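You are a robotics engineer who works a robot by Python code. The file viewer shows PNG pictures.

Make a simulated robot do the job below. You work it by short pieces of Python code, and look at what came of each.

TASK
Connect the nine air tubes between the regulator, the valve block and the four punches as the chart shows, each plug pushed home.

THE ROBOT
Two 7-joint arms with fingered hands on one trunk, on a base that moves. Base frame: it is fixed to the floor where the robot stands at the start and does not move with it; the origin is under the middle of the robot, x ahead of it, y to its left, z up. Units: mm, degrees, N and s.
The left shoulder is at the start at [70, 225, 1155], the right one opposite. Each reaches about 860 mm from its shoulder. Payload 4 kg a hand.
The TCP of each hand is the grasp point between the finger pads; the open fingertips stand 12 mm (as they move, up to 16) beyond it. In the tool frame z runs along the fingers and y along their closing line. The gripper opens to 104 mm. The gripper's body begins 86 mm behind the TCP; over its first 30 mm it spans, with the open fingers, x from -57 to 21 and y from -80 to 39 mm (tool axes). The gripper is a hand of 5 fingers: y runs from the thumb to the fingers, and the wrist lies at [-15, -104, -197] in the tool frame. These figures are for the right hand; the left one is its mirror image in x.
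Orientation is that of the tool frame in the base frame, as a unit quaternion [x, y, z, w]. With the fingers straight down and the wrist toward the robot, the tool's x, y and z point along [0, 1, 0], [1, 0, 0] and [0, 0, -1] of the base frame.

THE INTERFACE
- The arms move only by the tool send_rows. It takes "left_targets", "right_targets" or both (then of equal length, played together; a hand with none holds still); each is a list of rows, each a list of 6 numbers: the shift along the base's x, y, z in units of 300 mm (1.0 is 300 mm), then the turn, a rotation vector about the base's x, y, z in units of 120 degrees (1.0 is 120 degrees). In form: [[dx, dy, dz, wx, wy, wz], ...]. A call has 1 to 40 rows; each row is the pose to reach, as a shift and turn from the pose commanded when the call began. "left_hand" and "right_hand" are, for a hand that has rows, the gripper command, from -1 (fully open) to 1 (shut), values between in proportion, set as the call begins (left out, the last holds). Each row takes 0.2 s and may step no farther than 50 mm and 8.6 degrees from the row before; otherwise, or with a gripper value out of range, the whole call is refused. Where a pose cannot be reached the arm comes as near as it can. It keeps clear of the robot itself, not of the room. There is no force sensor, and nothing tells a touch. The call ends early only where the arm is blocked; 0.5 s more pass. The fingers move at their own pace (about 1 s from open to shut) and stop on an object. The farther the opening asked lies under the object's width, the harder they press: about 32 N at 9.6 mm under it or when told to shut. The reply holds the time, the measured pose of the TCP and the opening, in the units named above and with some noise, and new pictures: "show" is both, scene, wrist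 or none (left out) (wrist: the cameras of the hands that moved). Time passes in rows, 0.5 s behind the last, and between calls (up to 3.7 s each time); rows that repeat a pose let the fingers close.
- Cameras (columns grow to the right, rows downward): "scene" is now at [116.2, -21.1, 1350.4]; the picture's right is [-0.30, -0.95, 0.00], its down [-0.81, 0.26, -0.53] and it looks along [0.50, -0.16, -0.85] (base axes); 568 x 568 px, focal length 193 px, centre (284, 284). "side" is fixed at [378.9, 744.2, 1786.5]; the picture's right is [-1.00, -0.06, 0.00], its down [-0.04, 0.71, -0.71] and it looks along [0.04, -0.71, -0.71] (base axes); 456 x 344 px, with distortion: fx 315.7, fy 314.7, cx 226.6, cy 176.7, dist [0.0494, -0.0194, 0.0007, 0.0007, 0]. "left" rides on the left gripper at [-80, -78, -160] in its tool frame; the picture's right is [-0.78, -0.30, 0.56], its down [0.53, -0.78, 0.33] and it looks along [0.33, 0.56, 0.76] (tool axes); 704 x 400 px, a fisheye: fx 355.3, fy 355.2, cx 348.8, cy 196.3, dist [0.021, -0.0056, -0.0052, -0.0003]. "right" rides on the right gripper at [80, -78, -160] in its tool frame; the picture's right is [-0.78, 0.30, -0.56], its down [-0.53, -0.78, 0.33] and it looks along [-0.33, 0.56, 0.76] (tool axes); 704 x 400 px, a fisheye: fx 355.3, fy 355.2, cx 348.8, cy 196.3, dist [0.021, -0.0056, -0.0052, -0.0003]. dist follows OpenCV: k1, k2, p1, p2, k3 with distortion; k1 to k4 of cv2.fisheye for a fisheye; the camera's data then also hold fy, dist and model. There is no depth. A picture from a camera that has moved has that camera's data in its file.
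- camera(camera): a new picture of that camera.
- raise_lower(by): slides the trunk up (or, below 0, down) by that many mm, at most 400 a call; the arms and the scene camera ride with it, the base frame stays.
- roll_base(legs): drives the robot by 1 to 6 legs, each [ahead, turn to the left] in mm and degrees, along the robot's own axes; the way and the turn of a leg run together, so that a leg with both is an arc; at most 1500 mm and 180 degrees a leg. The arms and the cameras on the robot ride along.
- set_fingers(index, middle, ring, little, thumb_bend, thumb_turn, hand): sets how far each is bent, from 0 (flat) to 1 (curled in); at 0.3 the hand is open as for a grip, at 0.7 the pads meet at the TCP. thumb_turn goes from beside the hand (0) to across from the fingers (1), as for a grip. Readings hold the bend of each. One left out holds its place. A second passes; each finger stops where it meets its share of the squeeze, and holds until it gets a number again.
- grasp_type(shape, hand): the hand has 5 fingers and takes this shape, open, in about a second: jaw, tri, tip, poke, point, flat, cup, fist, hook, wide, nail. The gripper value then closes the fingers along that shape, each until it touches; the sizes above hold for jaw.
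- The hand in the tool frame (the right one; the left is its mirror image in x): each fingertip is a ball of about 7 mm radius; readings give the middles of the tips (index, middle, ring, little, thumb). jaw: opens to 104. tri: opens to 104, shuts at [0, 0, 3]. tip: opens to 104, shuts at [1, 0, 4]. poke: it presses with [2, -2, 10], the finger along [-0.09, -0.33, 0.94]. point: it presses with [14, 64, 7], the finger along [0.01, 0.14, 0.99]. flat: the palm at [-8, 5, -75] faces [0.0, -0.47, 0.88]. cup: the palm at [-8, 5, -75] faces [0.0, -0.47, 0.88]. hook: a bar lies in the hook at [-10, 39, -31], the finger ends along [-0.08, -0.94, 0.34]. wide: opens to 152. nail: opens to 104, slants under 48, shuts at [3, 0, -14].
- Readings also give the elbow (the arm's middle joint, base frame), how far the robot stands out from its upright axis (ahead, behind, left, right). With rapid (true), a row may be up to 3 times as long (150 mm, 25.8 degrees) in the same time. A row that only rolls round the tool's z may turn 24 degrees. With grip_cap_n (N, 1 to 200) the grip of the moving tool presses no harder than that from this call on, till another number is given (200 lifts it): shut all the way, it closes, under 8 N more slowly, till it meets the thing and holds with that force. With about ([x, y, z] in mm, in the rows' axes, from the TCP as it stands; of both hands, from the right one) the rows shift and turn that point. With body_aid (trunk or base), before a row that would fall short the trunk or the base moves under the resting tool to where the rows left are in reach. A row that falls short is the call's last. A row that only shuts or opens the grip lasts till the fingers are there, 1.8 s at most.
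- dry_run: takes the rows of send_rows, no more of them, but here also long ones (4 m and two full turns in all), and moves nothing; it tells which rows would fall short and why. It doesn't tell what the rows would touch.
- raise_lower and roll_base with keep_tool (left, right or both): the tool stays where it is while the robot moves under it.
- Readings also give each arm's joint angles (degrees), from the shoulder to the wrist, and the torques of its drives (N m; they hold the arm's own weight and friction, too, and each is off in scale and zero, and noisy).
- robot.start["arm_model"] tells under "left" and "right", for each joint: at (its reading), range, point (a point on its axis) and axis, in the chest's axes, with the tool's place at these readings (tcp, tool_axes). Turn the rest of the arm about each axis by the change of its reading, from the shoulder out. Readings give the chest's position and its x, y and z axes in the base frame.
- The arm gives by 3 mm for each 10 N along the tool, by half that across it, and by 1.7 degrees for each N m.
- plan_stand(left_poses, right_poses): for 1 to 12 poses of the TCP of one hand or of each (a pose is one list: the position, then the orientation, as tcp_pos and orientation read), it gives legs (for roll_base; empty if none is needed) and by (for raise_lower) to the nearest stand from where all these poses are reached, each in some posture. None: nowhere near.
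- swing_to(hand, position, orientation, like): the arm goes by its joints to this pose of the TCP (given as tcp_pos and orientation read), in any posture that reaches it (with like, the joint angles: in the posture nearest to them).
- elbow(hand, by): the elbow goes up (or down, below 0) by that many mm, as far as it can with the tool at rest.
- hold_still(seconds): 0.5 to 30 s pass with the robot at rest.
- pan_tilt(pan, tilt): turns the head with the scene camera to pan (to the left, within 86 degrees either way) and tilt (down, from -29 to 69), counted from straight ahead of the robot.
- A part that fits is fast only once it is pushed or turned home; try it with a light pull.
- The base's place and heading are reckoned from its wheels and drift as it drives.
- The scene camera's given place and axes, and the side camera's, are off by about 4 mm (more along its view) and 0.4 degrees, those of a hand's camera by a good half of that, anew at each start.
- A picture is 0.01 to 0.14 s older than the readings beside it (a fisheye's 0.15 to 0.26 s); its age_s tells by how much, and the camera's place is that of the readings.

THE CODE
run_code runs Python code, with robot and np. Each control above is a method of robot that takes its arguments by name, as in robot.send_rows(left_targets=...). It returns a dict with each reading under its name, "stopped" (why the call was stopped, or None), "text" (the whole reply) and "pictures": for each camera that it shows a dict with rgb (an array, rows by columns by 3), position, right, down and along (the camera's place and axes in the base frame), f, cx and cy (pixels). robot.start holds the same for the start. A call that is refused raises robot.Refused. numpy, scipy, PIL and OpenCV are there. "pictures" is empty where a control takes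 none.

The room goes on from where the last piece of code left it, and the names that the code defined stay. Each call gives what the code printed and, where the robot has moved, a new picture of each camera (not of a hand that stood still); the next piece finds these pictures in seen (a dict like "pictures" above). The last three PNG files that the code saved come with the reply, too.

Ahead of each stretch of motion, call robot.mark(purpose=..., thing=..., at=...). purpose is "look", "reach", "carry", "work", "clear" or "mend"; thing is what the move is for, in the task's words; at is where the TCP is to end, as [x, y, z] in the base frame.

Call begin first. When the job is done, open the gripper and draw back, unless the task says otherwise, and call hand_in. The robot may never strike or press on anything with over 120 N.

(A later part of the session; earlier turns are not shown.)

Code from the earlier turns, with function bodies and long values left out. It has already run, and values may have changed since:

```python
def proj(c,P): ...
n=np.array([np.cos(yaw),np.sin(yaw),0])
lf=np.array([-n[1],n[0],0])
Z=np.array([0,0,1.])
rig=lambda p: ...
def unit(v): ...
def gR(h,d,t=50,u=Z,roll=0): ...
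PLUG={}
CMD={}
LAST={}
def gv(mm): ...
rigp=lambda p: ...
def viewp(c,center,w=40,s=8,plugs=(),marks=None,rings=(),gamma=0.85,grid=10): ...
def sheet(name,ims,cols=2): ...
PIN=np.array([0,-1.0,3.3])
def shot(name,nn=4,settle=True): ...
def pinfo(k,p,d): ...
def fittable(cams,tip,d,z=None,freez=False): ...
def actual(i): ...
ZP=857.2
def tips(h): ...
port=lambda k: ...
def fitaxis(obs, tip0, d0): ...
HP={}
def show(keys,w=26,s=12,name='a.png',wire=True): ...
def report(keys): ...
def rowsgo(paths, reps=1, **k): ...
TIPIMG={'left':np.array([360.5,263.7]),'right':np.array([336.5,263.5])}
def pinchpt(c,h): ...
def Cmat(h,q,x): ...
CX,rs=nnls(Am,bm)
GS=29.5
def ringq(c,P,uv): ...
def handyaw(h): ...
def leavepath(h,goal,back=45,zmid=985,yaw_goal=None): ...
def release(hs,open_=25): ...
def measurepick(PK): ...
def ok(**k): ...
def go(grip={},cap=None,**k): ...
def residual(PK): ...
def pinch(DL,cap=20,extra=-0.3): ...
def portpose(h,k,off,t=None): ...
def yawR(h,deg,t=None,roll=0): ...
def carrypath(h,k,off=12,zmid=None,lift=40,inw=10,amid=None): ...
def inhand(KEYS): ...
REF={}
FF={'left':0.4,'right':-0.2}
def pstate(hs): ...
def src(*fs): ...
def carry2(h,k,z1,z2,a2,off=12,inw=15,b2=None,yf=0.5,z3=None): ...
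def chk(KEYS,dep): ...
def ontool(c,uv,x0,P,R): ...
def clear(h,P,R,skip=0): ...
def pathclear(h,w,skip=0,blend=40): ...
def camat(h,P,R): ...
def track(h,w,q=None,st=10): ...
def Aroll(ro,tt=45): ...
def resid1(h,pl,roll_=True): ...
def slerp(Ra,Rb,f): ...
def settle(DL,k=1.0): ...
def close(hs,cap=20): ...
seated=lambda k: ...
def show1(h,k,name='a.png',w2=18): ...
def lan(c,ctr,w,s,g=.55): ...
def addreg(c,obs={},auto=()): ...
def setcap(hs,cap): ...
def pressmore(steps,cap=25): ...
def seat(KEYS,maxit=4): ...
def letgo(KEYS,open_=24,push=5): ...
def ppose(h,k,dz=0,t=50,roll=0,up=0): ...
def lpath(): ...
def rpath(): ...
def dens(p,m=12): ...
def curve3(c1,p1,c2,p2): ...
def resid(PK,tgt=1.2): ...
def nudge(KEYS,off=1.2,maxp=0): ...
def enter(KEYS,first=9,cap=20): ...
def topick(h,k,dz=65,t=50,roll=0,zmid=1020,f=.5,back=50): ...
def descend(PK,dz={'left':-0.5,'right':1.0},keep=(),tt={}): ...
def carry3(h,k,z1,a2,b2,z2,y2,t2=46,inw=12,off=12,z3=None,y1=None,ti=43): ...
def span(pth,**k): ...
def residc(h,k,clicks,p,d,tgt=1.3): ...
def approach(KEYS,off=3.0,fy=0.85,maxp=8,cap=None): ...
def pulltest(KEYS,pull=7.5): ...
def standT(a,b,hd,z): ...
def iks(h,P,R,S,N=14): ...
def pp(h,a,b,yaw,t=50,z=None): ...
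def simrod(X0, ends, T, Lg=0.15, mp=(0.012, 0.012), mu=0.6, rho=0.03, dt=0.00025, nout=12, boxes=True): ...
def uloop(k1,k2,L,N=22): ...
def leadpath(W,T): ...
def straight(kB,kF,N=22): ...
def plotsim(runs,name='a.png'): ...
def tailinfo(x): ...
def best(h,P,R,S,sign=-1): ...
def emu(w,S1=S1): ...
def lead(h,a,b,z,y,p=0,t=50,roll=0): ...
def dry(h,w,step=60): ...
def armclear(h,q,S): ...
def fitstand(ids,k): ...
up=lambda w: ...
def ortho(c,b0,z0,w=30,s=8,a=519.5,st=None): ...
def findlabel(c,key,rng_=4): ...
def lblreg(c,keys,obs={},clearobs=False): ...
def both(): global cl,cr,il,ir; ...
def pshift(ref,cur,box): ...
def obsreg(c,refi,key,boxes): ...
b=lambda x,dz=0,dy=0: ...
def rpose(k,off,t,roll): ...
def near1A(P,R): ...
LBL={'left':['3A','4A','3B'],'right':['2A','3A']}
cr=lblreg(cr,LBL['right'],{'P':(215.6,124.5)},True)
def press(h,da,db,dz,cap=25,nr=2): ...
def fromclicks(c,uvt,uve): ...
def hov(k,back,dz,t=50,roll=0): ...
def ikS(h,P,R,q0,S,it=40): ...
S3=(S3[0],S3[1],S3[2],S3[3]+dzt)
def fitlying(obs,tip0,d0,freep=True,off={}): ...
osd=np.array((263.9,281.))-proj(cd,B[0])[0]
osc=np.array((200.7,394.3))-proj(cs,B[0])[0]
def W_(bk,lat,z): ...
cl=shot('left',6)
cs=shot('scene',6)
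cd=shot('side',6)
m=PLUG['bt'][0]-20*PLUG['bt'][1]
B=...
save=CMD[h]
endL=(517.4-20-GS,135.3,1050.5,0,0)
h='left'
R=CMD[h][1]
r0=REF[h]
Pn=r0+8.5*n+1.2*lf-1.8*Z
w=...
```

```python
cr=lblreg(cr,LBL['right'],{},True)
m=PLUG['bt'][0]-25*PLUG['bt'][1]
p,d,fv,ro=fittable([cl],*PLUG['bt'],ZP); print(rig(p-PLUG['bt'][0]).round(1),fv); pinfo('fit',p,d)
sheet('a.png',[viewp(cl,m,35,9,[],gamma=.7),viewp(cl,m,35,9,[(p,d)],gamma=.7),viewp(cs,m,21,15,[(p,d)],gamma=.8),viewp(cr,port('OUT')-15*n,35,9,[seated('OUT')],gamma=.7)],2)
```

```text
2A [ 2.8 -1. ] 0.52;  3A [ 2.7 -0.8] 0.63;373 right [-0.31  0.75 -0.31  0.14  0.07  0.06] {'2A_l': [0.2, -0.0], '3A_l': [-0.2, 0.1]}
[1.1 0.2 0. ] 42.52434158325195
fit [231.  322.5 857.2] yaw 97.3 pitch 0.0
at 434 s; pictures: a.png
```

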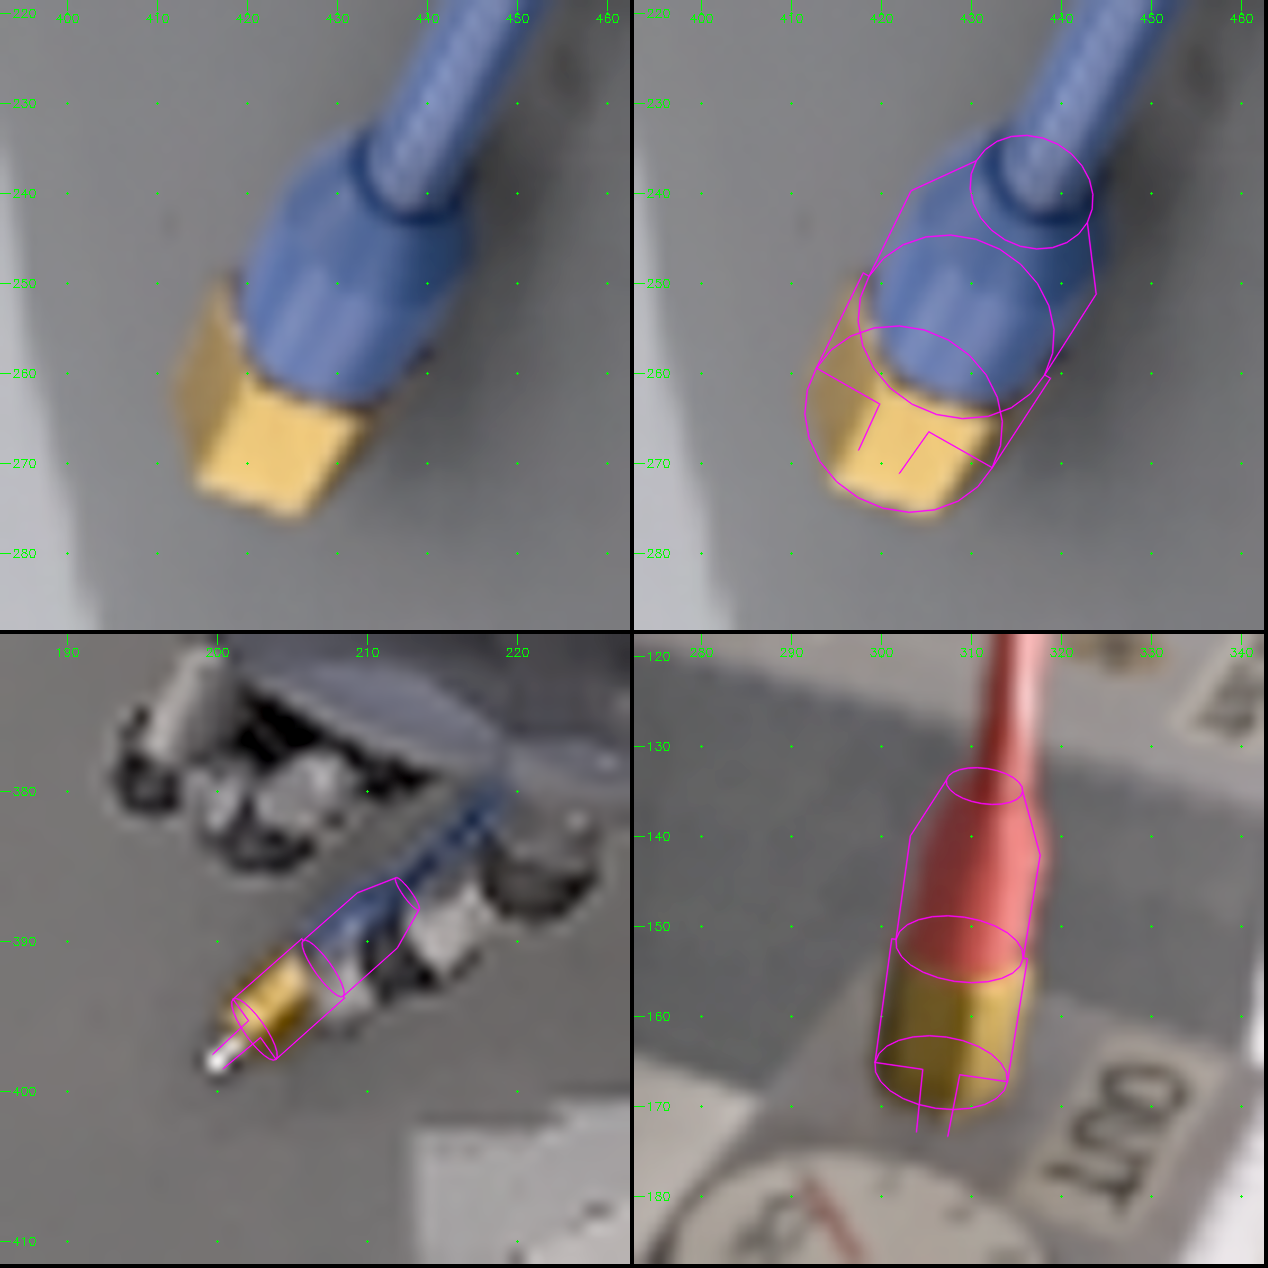

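```python
B=fitlying([(cl,45,(438,237),.5),(cl,24.7,(429.8,253),.7),(cl,8.5,(422.6,265),.7),(cs,0,(199.8,398.3),1.0)],p,d,freep=False); pinfo('bt',*B); PLUG['bt']=B
h='left'; t,d=B; g=t-GS*d; R=gR(h,unit(d),52); Pa,Ra=actual(cl['idx']); save=CMD[h]; CMD[h]=(Pa,save[1])
w=[(g-2*d+20*Z-R@PIN,R),(g+0.3*Z-R@PIN,R)]; print(rigp(g).round(1),rigp(Pa+Ra@PIN).round(1))
go(step=15,blend=8,left=w)
cl=shot('left',6); cs=shot('scene',6); T_=tips('left')
sheet('a.png',[viewp(cl,(360,265),35,9,[],marks=[TIPIMG['left']],gamma=.6),viewp(cl,(360,265),35,9,[PLUG['bt']],gamma=.6),viewp(cs,m,21,15,[PLUG['bt']],marks=proj(cs,T_[::4]),gamma=.8)],3)
print(rigp(pinchpt(cl,'left')).round(1))
```

```text
res [-0.9  0.4 -0.5  0.4  1.7 -0.9  1.1 -0.7]
bt [230.4 319.8 857.2] yaw 99.0 pitch 0.0
[235.  290.7 857.2] [236.5 283.2 902. ]
left tcp [279.  249.3 861.2] gap 21.5 q [  60.   -1. -140.  101.   65. -114.  137.] el [ 405.  210. 1173.] err(rig) [1.8 0.7 1.7] rot [ 0.4 -0.   0.2]
t 435.8 base [2.0, 175.0, -26.0] chest [2.4, 175.6, 1352.8]
[236.2 290.4 858.3]
at 436 s; pictures: scene, left, side, a.png
```

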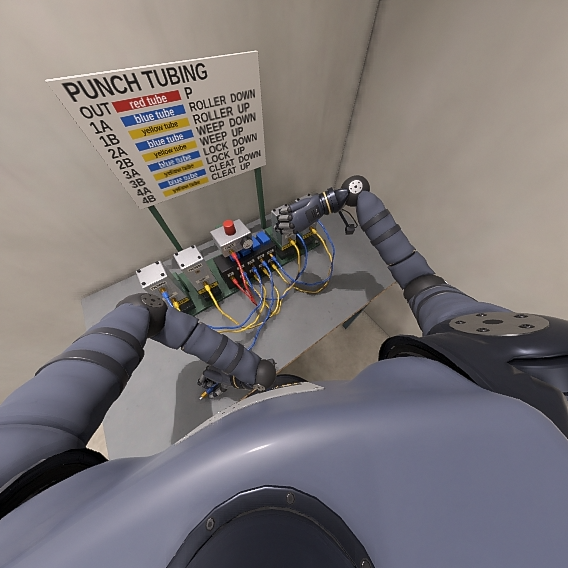

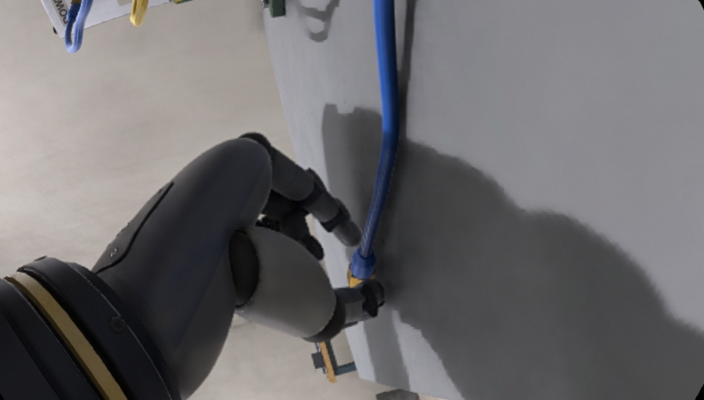

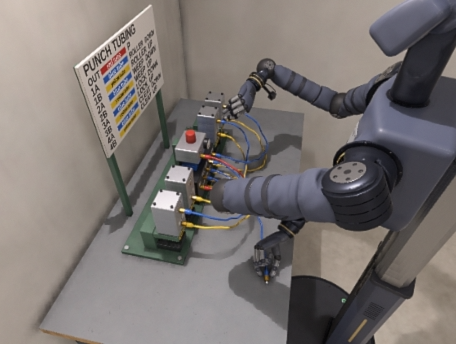

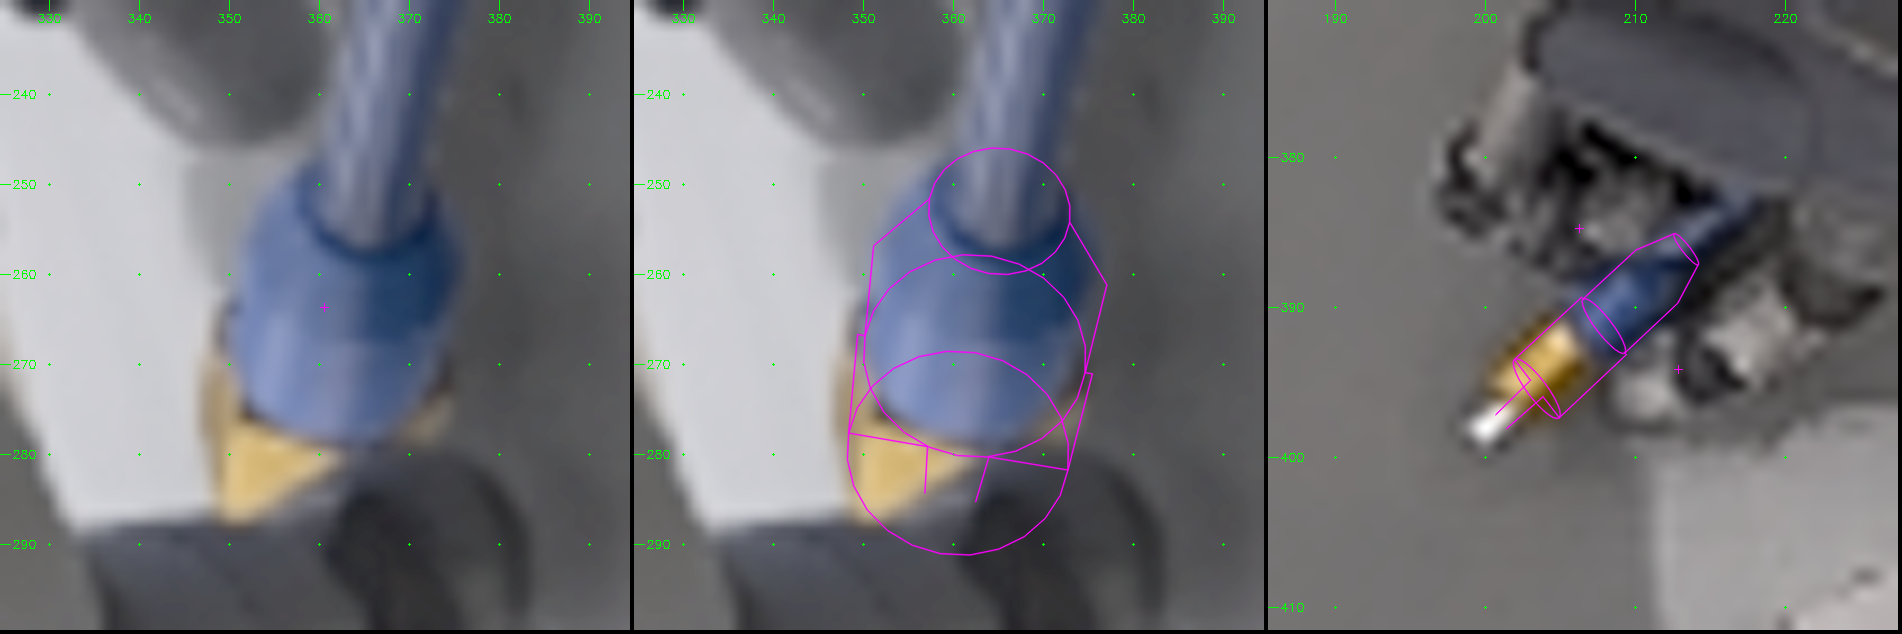

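```python
p,d=PLUG['bt']; DLb=residc('left','bt',[(45,(365.5,251.2)),(24.7,(362,267.8)),(8.5,(359.5,278.5))],p,d,tgt=0.5); print(rig(DLb).round(1))
P,R=CMD['left']; Pn=P+np.clip(DLb,-2,2)
rowsgo({'left':[(Pn,R)]*3},grip_cap_n=16,left_hand=gv(5))
cl=shot('left',6); cs=shot('scene',6); T_=tips('left'); print(LAST['left_fingertips'][::4])
sheet('a.png',[viewp(cs,m,16,20,[PLUG['bt']],marks=proj(cs,T_[::4]),gamma=.7),viewp(cl,(360,265),40,8,[],marks=[TIPIMG['left']],gamma=.6)],2)
```

```text
left plug moved [ 0.8 -0.1  0.7  0. ] to go: along 0.5 y -0.3 up -1.2 [-0.2  0.2 -0.  -0.4  0.3  0.1  0.7  0. ]
[-0.4  0.4 -0.7]
left tcp [277.7 246.3 860.6] gap 7.6 q [  59.   -1. -140.  101.   65. -114.  137.] el [ 401.  212. 1169.] err(rig) [ 1.3 -2.9  1.8] rot [ 0.3 -0.1  0.2]
t 437.3 base [2.0, 175.0, -26.0] chest [2.4, 175.3, 1352.8]
[[-0.9, 12.5, 4.1], [0.6, -10.6, 3.5]]
at 437 s; pictures: scene, left, side, a.png
```

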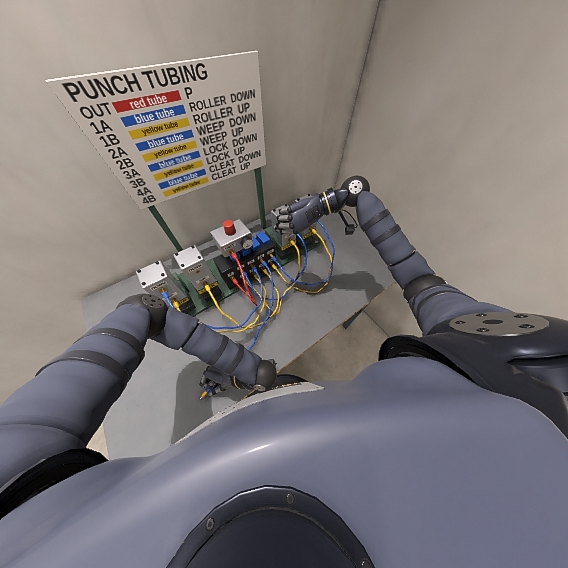

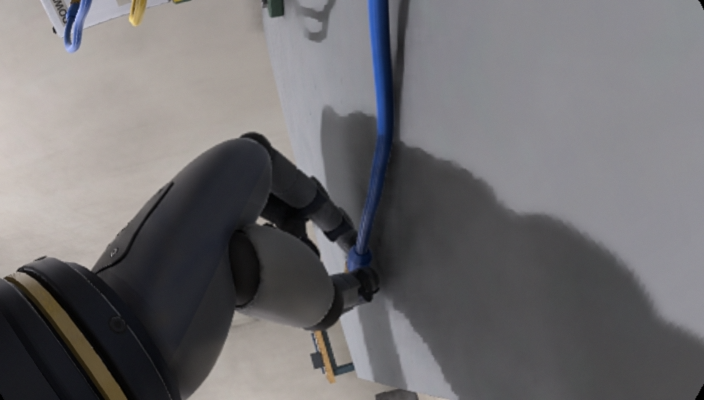

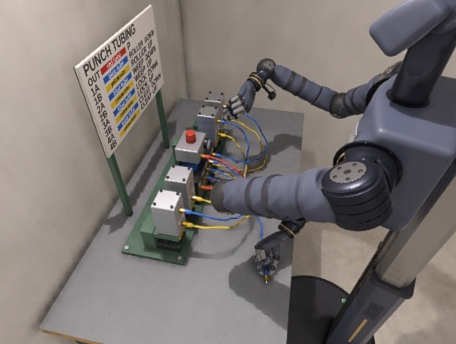

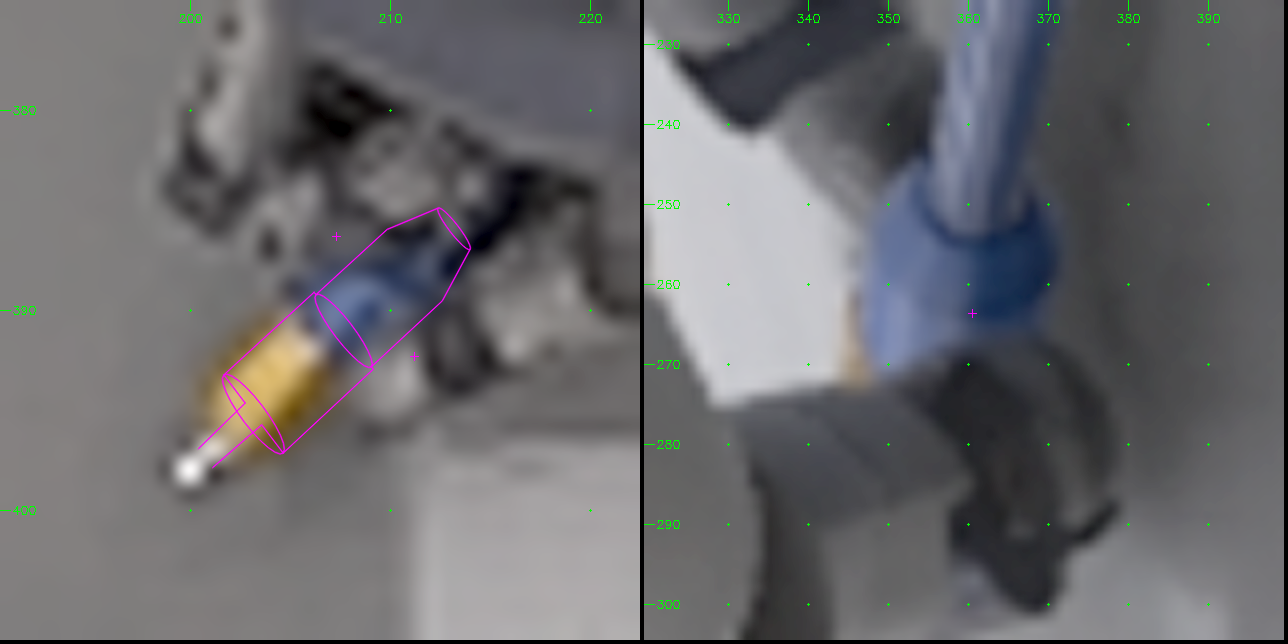

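```python
h='left'; endL=(517.4-24-GS,135.3,1050.5,0,0)
w=[lead(h,238,285,892,97,0,52,0),lead(h,270,222,960,80,0,52,0),lead(h,342,150,1035,42,4,50,0),lead(h,420,135,1052,10,3,50,0),lead(h,*endL,50,0)]
print(pathclear(h,w[1:]),clear(h,*rpose('LD',-8.5,40,0)))
robot.mark(purpose='carry',thing='blue tube plug to LOCK DOWN',at=w[-1][0].round().tolist())
go(step=28,left=w)
KEYS={'left':'LD'}; LBL['left']=['1A','2A','3A']; TILT=52
inhand(KEYS); TILT=50; print(armclear('left',LAST['left_joint angles'],S3))
```

```text
((-1.1, 'table', (0, -20, 3)), 0.0) (13.9, 'LOCK', (0, 20, 3))
left tcp [ 477.    63.  1053.6] gap 8.7 q [ 103.   32. -143.  132.   -8.  -63.   60.] el [ 491.  372. 1400.] err(rig) [-0.2 -0.8  1. ] rot [ 0.  -0.   0.2]
t 442.4 base [2.0, 175.0, -26.0] chest [2.5, 175.3, 1351.9]
378 left no ports
379 right no ports
  1A [-0.5  0.4] 0.74;  2A [-0.4  0.2] 0.62;  3A [-0.9  0.1] 0.53;378 left [ 0.25  0.08 -0.02  0.04 -0.04  0.03] {'1A_l': [0.2, -0.0], '2A_l': [-0.1, -0.1], '3A_l': [-0.0, 0.1]}
  2A [ 2.4 -2.4] 0.51;  3A [ 2.6 -2.6] 0.62;379 right [ 0.22  1.01 -0.04  0.13 -0.06  0.08] {'2A_l': [0.1, -0.2], '3A_l': [-0.1, 0.3]}
left LD tip-port [-24.   -0.4   4.7] yaw -0.0 pitch 6.0 pinch-axis [-41.9  -0.4   2.8]
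((130, 'WEEP', 3), (45.8, 'LOCK', (0, 20, 3)), array([ 429.,  440., 1401.]))
at 442 s; pictures: scene, left, side, a.png
```

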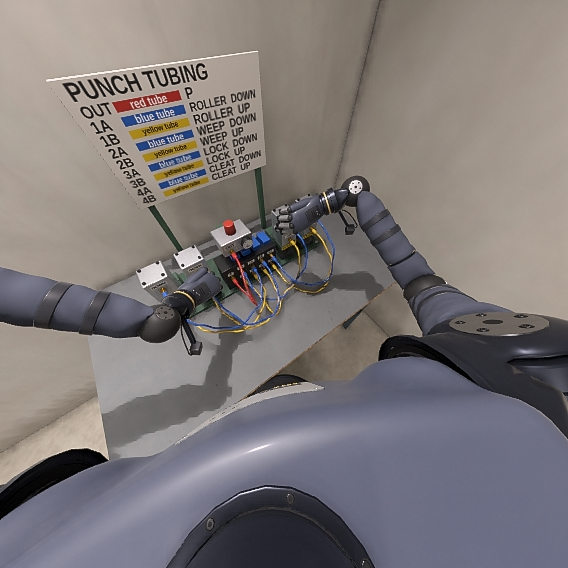

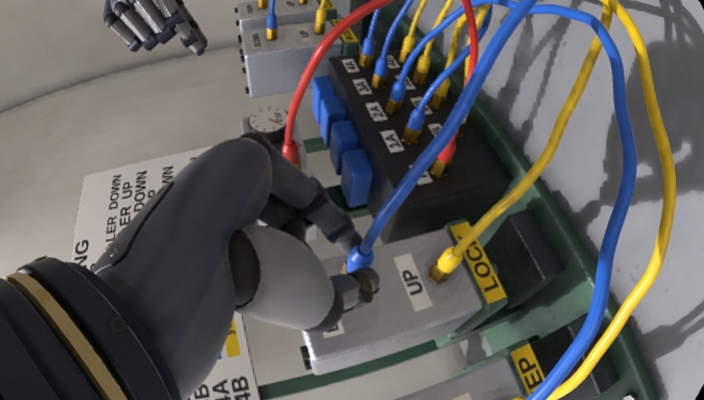

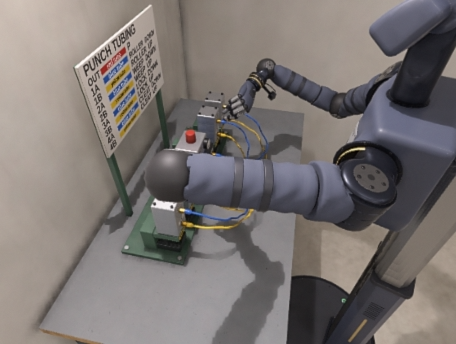

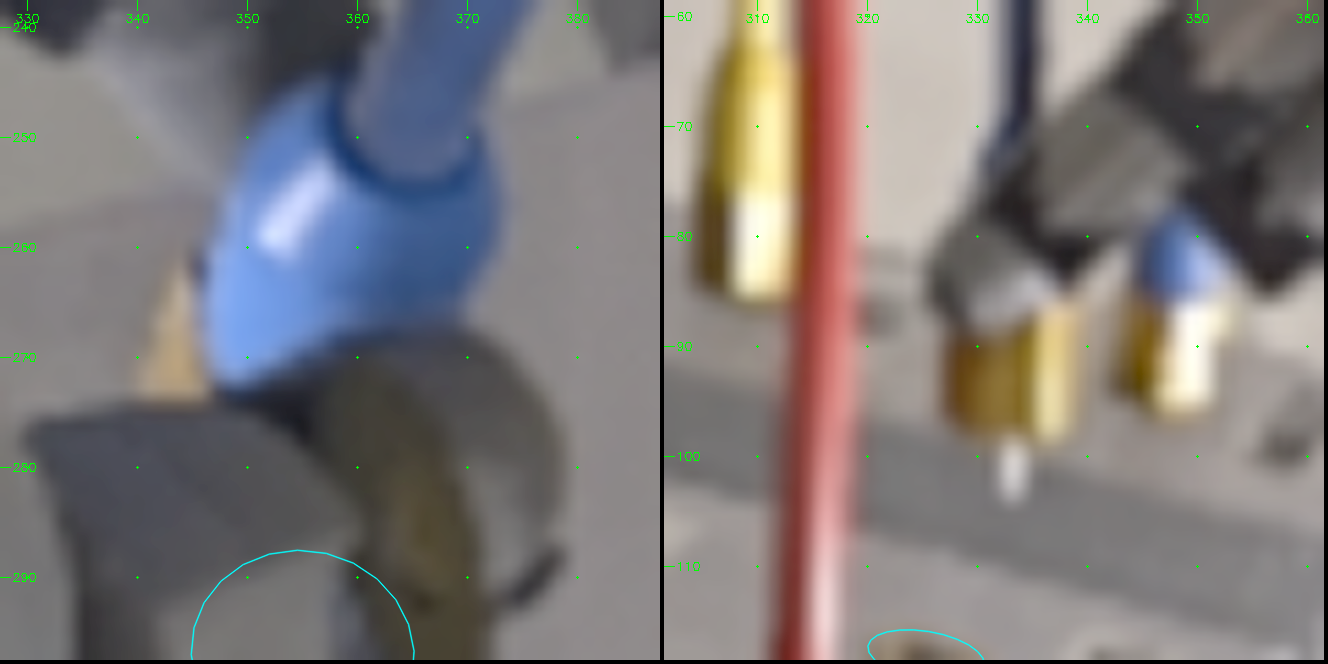

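```python
sheet('a.png',[viewp(cr,port('LD')-10*n,22,15,[],rings=[port('LD')],gamma=.9),viewp(cl,seated('LU')[0]-22*n,30,11,[seated('LU')],gamma=.7)],2)
print(proj(cr,port('LD')))
```

```text
[[325.34 118.07]]
at 442 s; pictures: a.png
```

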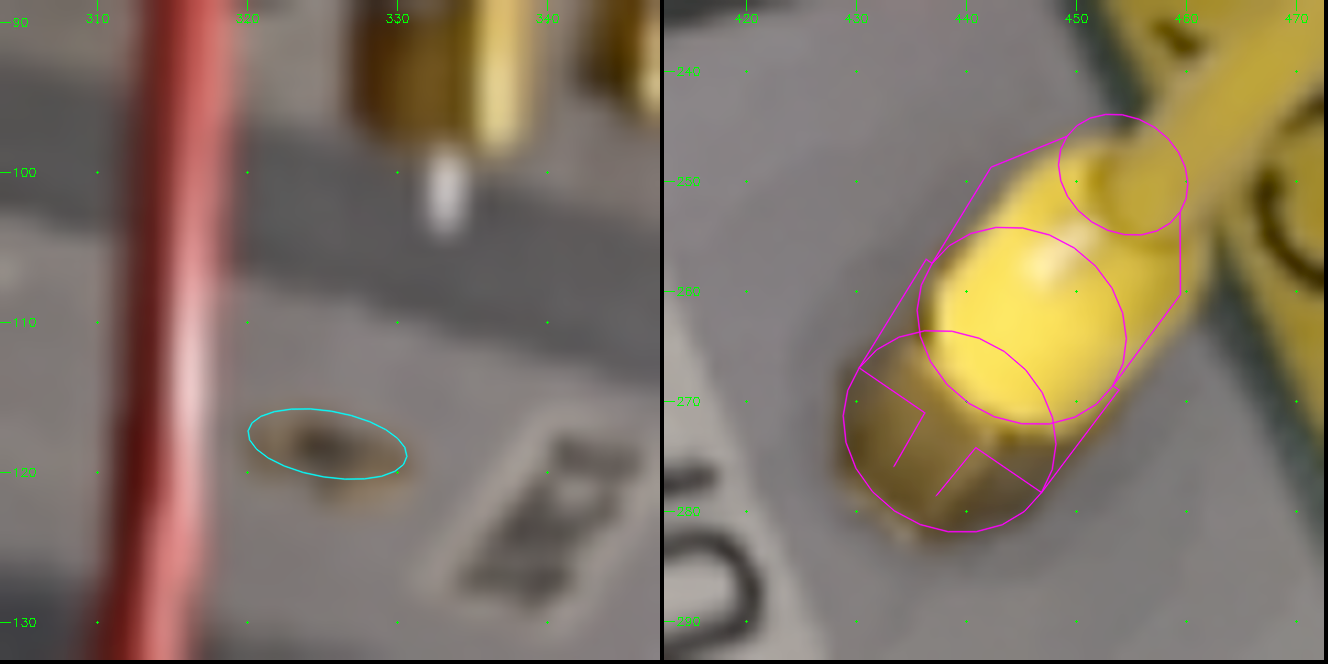

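```python
cr=lblreg(cr,LBL['right'],{'LD':(325.0,118.3)},True); print(proj(cl,port('LU')))
cl=lblreg(cl,LBL['left'],{'LU':tuple(proj(cl,port('LU'))[0]+[-0.2,0.7])},True)
HP['left']=fitaxis([(cr,0,(333.2,103.6),.5),(cr,8.5,(333.2,96.5),.5),(cr,45,(333.7,70),1.5),(cl,45,(364.7,248.5),.6),(cl,24.7,(357.8,263.5),.8),(cl,8.5,(352,274),1)],*HP['left'])
show(KEYS,w=32,s=10); report(KEYS); print(rig(pinchpt(cl,'left')-HP['left'][0]).round(1),LAST['left_fingertips'][::4])
```

```text
2A [-0.2  0.1] 0.53;  3A [ 0.3 -0.1] 0.64;379 right [ 0.18  1.22 -0.44  0.09 -0.1   0.08] {'LD': [0.1, -0.1], '2A_l': [0.0, -0.1], '3A_l': [-0.1, 0.2]}
[[438.53 272.61]]
  1A [0.  0.2] 0.75;  2A [ 0.2 -0. ] 0.62;  3A [-0.3 -0.1] 0.53;378 left [ 0.43 -0.24  0.56  0.07 -0.04  0.1 ] {'LU': [0.0, -0.2], '1A_l': [0.1, 0.1], '2A_l': [-0.1, -0.0], '3A_l': [-0.0, 0.1]}
res [-2.2 -1.3 -1.5  0.   0.3 -1.2  1.  -0.5 -2.2  1.1 -2.3  1.3]
left LD tip-port [-25.1  -3.9   6.3] yaw -3.1 pitch 7.9 pinch-axis [-42.9  -3.    3.9]
[-27.9   3.1  -5.1] [[-0.4, 11.1, 4.3], [0.6, -10.6, 3.5]]
at 442 s; pictures: a.png
```

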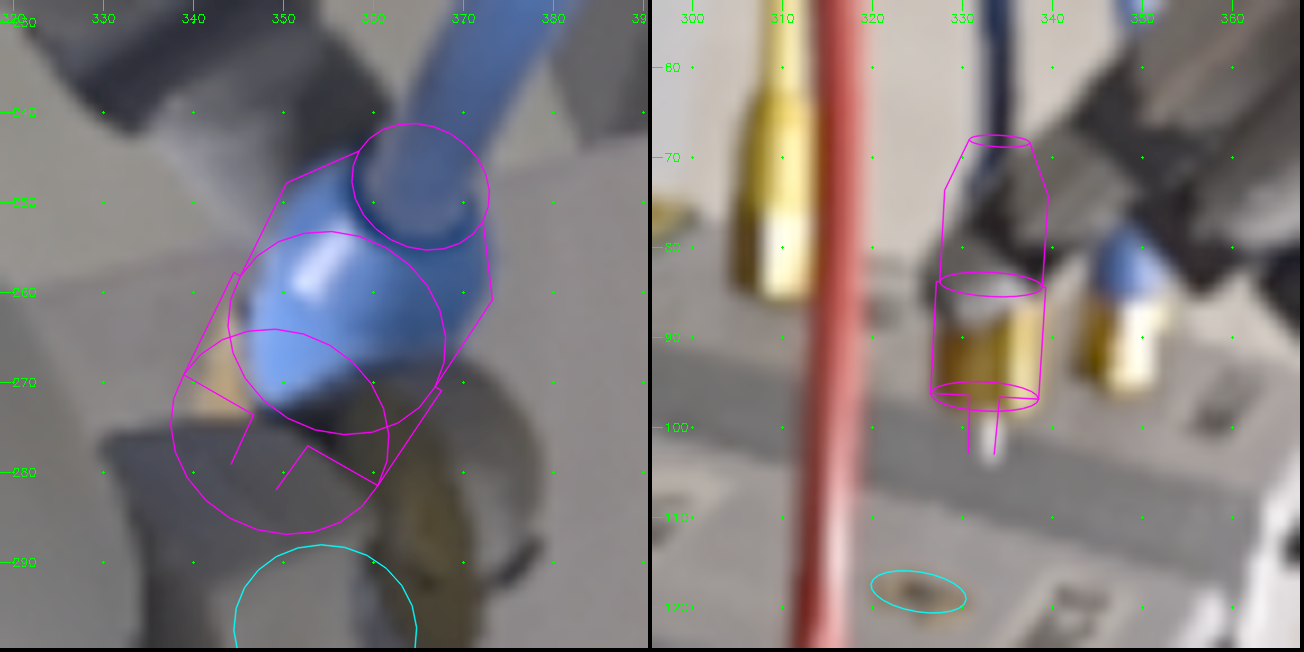

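```python
HP['left']=(HP['left'][0]+0.8*Z+0.6*n,HP['left'][1])
robot.mark(purpose='work',thing='blue tube plug into LOCK DOWN',at=(CMD['left'][0]+33*n+3*lf-3*Z).round().tolist())
approach(KEYS,off=5.5,maxp=8,cap=18)
t,d=HP['left']; sheet('b.png',[viewp(cl,t-24*d,30,11,[],gamma=.7),viewp(cr,t-12*d,22,15,[],gamma=.8)],2)
```

```text
left tcp [ 495.6   61.3 1053.4] gap 8.7 q [ 100.   40. -134.  128.    3.  -51.   50.] el [ 486.  415. 1386.] err(rig) [-0.  -2.2  3.5] rot [-0.1 -0.2 -0.1]
t 443.9 base [2.0, 175.0, -26.0] chest [2.8, 176.2, 1353.8]
380 left no ports
381 right no ports
  1A [3.4 4.7] 0.75;  2A [4.  5.1] 0.64;  3A [4.  5.1] 0.55;380 left [ 0.87 -1.4  -0.01 -0.18 -0.39 -0.03] {'1A_l': [-0.0, -0.1], '2A_l': [0.0, -0.2], '3A_l': [0.1, 0.3]}
  2A [ 2.7 -0.8] 0.52;  3A [ 2.6 -0.6] 0.63;381 right [-0.36  0.66 -0.26  0.13  0.09  0.06] {'2A_l': [0.1, -0.0], '3A_l': [-0.1, 0.1]}
left LD tip-port [-5.5 -0.   0. ] yaw -0.4 pitch 0.0 pinch-axis [-23.5   0.1  -0. ]
at 444 s; pictures: scene, left, side, a.png, b.png
```

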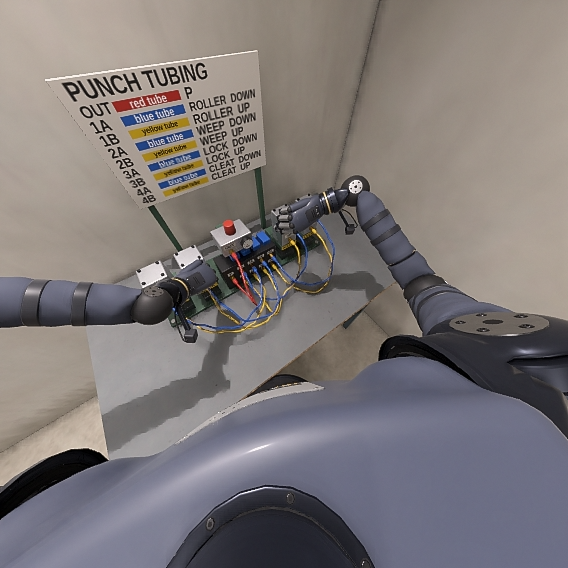

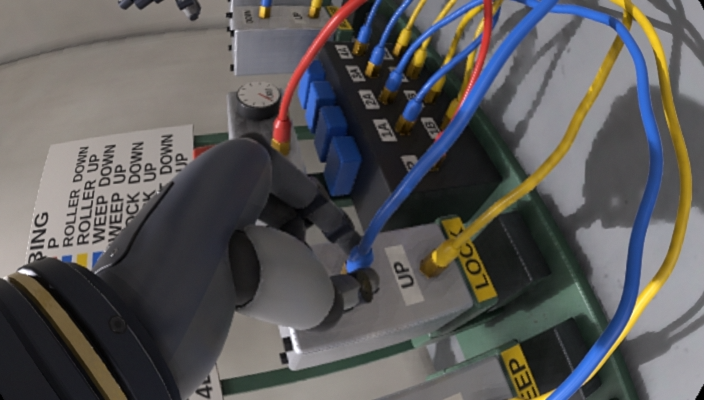

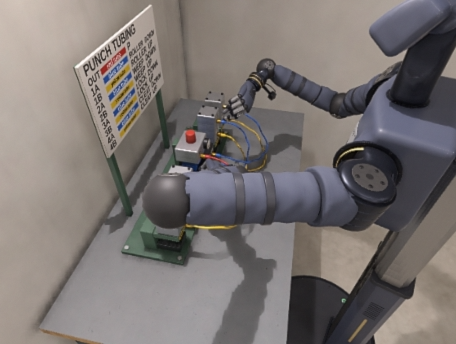

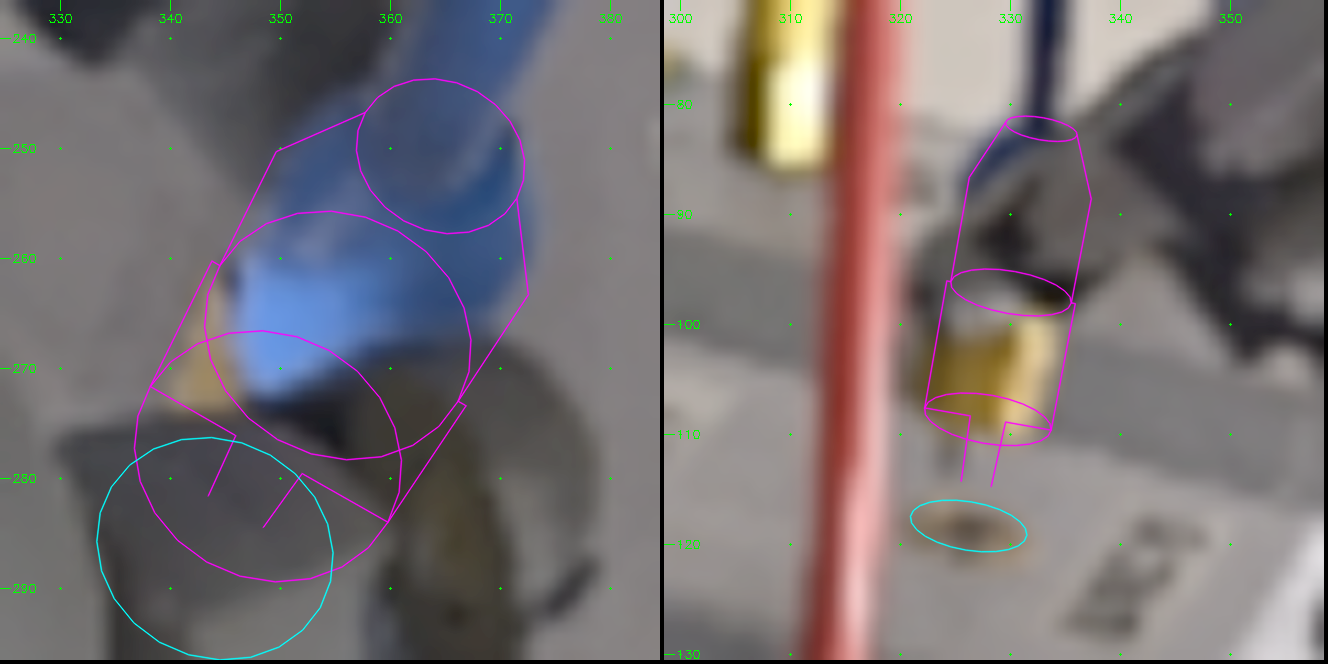

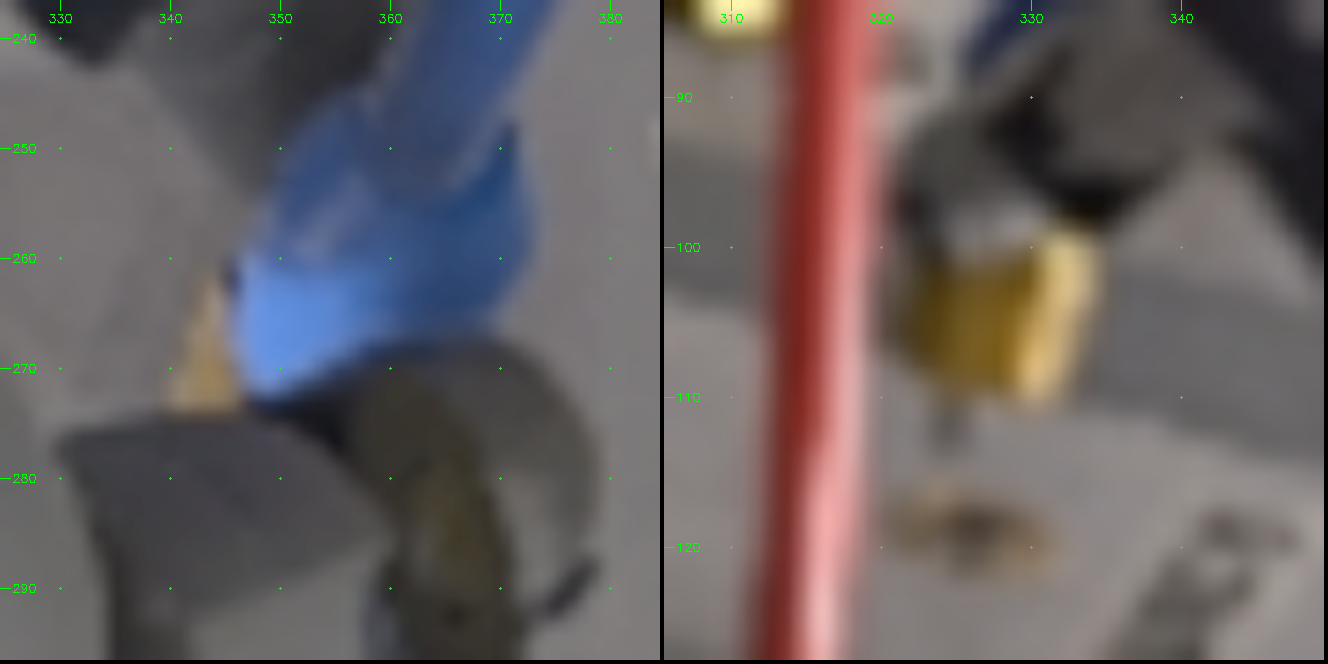

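```python
print(proj(cl,port('LU')),proj(cr,port('LD')))
sheet('a.png',[viewp(cl,seated('LU')[0]-22*n,30,11,[],gamma=.7),viewp(cl,seated('LU')[0]-22*n,30,11,[seated('LU')],gamma=.7),viewp(cl,seated('OUT')[0]-22*n,30,11,[seated('OUT')],gamma=.7)],3)
```

```text
[[430.14 266.89]] [[326.2  118.29]]
at 444 s; pictures: a.png
```

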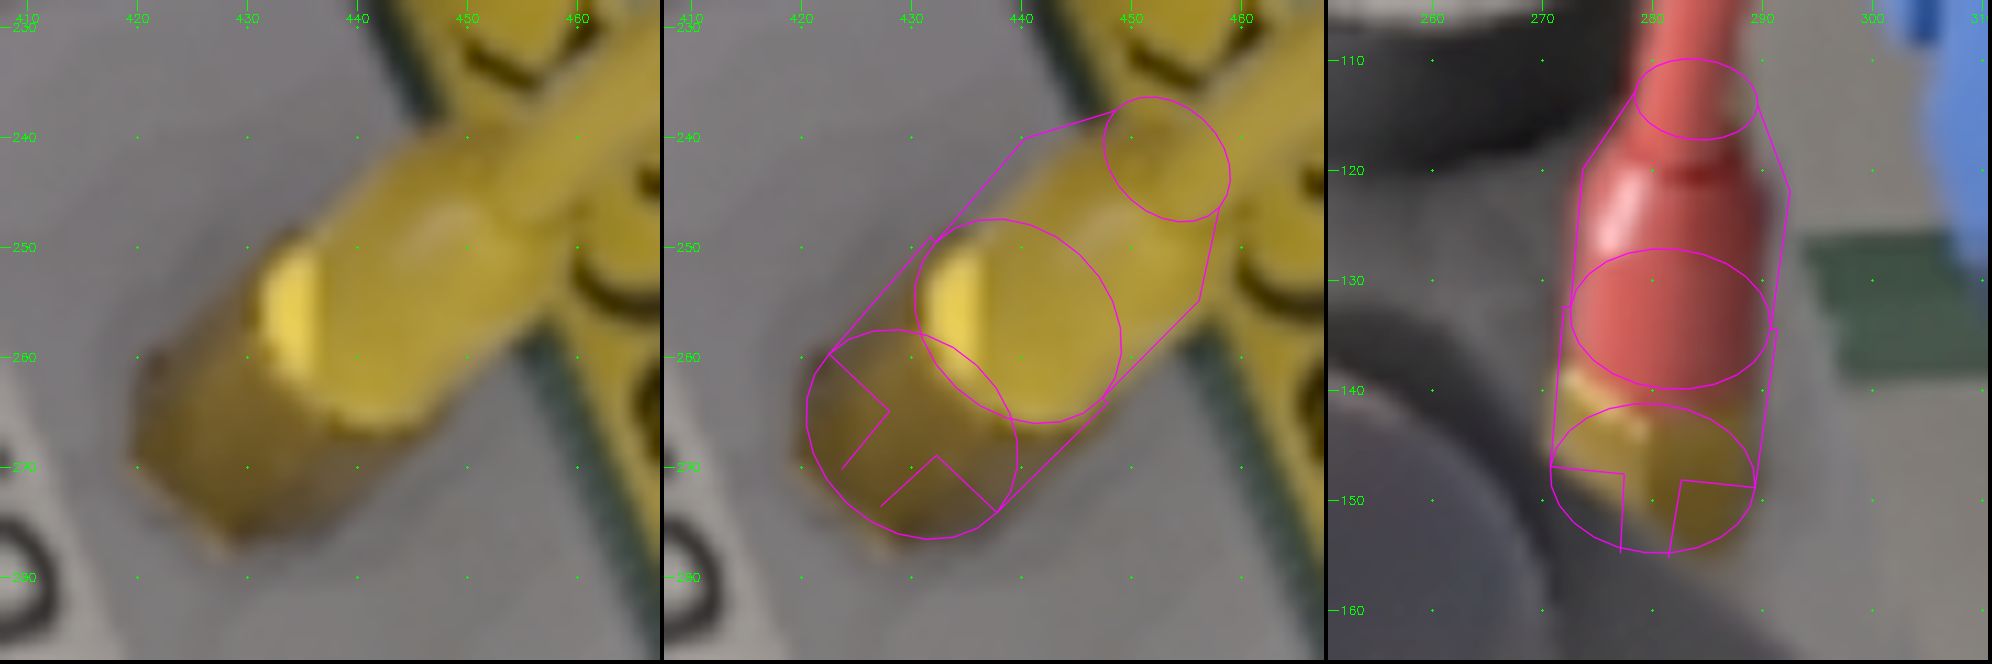

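```python
cr=lblreg(cr,LBL['right'],{'LD':(326.0,118.5)},True); cl=lblreg(cl,LBL['left'],{'LU':(429.8,267.5)},True)
HP['left']=fitaxis([(cr,0,(325.6,113.5),.7),(cr,8.5,(327,107.7),.5),(cr,24.7,(329.2,96.8),.8),(cr,45,(331.7,82.5),1.0),(cl,45,(364.7,248.5),.6),(cl,24.7,(357.6,263.5),.8),(cl,8.5,(351.7,274),1)],*HP['left'])
show(KEYS,w=26,s=12); report(KEYS); print(rig(pinchpt(cl,'left')-HP['left'][0]).round(1),LAST['left_fingertips'][::4])
C_=Cmat('left',np.array(LAST['left_joint angles'],float),CX); print((C_[:,0]/C_[0,0]).round(2))
```

```text
2A [-0.1 -0.1] 0.54;  3A [0.1 0. ] 0.64;381 right [-0.35  0.78 -0.49  0.1   0.06  0.07] {'LD': [0.1, -0.1], '2A_l': [0.0, 0.0], '3A_l': [-0.1, 0.1]}
  1A [0.1 0. ] 0.71;  2A [0.4 0.1] 0.6;  3A [-0.3 -0. ] 0.52;380 left [ 1.39 -1.86  0.26 -0.13 -0.33  0.02] {'LU': [0.0, -0.1], '1A_l': [-0.1, 0.1], '2A_l': [-0.0, -0.2], '3A_l': [0.1, 0.2]}
res [-0.7  0.2 -1.2 -0.  -0.3 -0.8  0.6 -1.1  0.4 -0.4 -1.2  0.6 -0.7  0.6]
left LD tip-port [-7.1 -1.6 -2. ] yaw -1.3 pitch -2.0 pinch-axis [-25.   -1.2  -1.4]
[-27.5   2.   -0.3] [[-0.4, 11.1, 4.3], [0.6, -10.6, 3.5]]
[1.   0.09 0.18]
at 444 s; pictures: a.png
```

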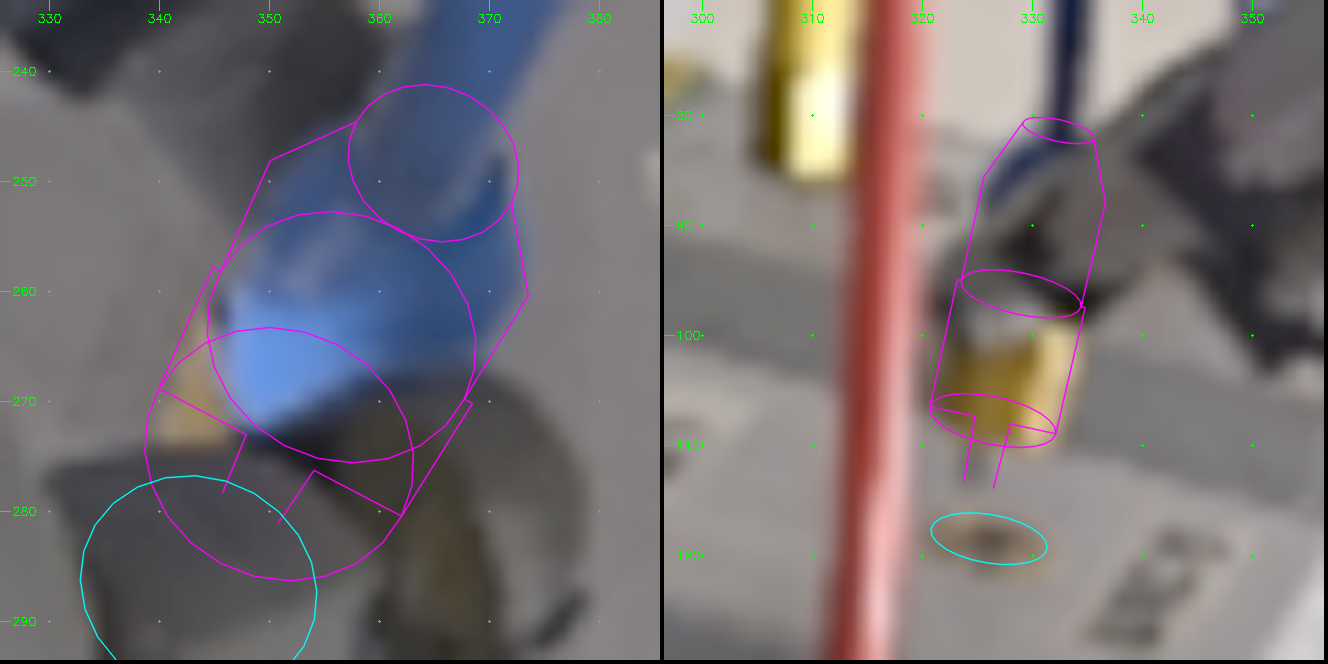

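```python
FF['left']=0.15; HP['left']=(HP['left'][0]+0.3*Z+0.3*n,HP['left'][1])
enter(KEYS,first=8,cap=20); chk(KEYS,3.3)
```

```text
left s 27.8 OFF [ 0.   2.2 -3.5]
left tcp [ 503.6   60.8 1052.9] gap 9.4 q [  92.   45. -124.  127.    8.  -49.   39.] el [ 482.  439. 1352.] err(rig) [-6.8 -3.   2.3] rot [-0.   0.4 -0.2]
t 445.6 base [1.9, 175.0, -26.0] chest [-0.8, 175.8, 1354.3]
  left cmd [ 8.   2.7 -3.5] meas [ 1.3 -0.3 -1.2] F [11.8  1.2 -0.9] gap 9.4 [ -0.4  11.1   4.3  -2.9 -11.4   3.2]
382 left no ports
383 right no ports
  1A [1.4 1.9] 0.71;  2A [1.7 2.1] 0.64;  3A [2.1 2.3] 0.55;382 left [ 0.41 -0.42 -0.06 -0.11 -0.14 -0.06] {'1A_l': [-0.1, -0.0], '2A_l': [0.1, 0.0], '3A_l': [0.1, -0.0]}
  2A [0.6 1. ] 0.55;  3A [0.7 1.2] 0.63;383 right [-0.45  0.01 -0.29  0.01  0.12 -0.01] {'2A_l': [0.1, 0.0], '3A_l': [-0.1, -0.0]}
at 446 s; pictures: scene, left, side, a.png
```

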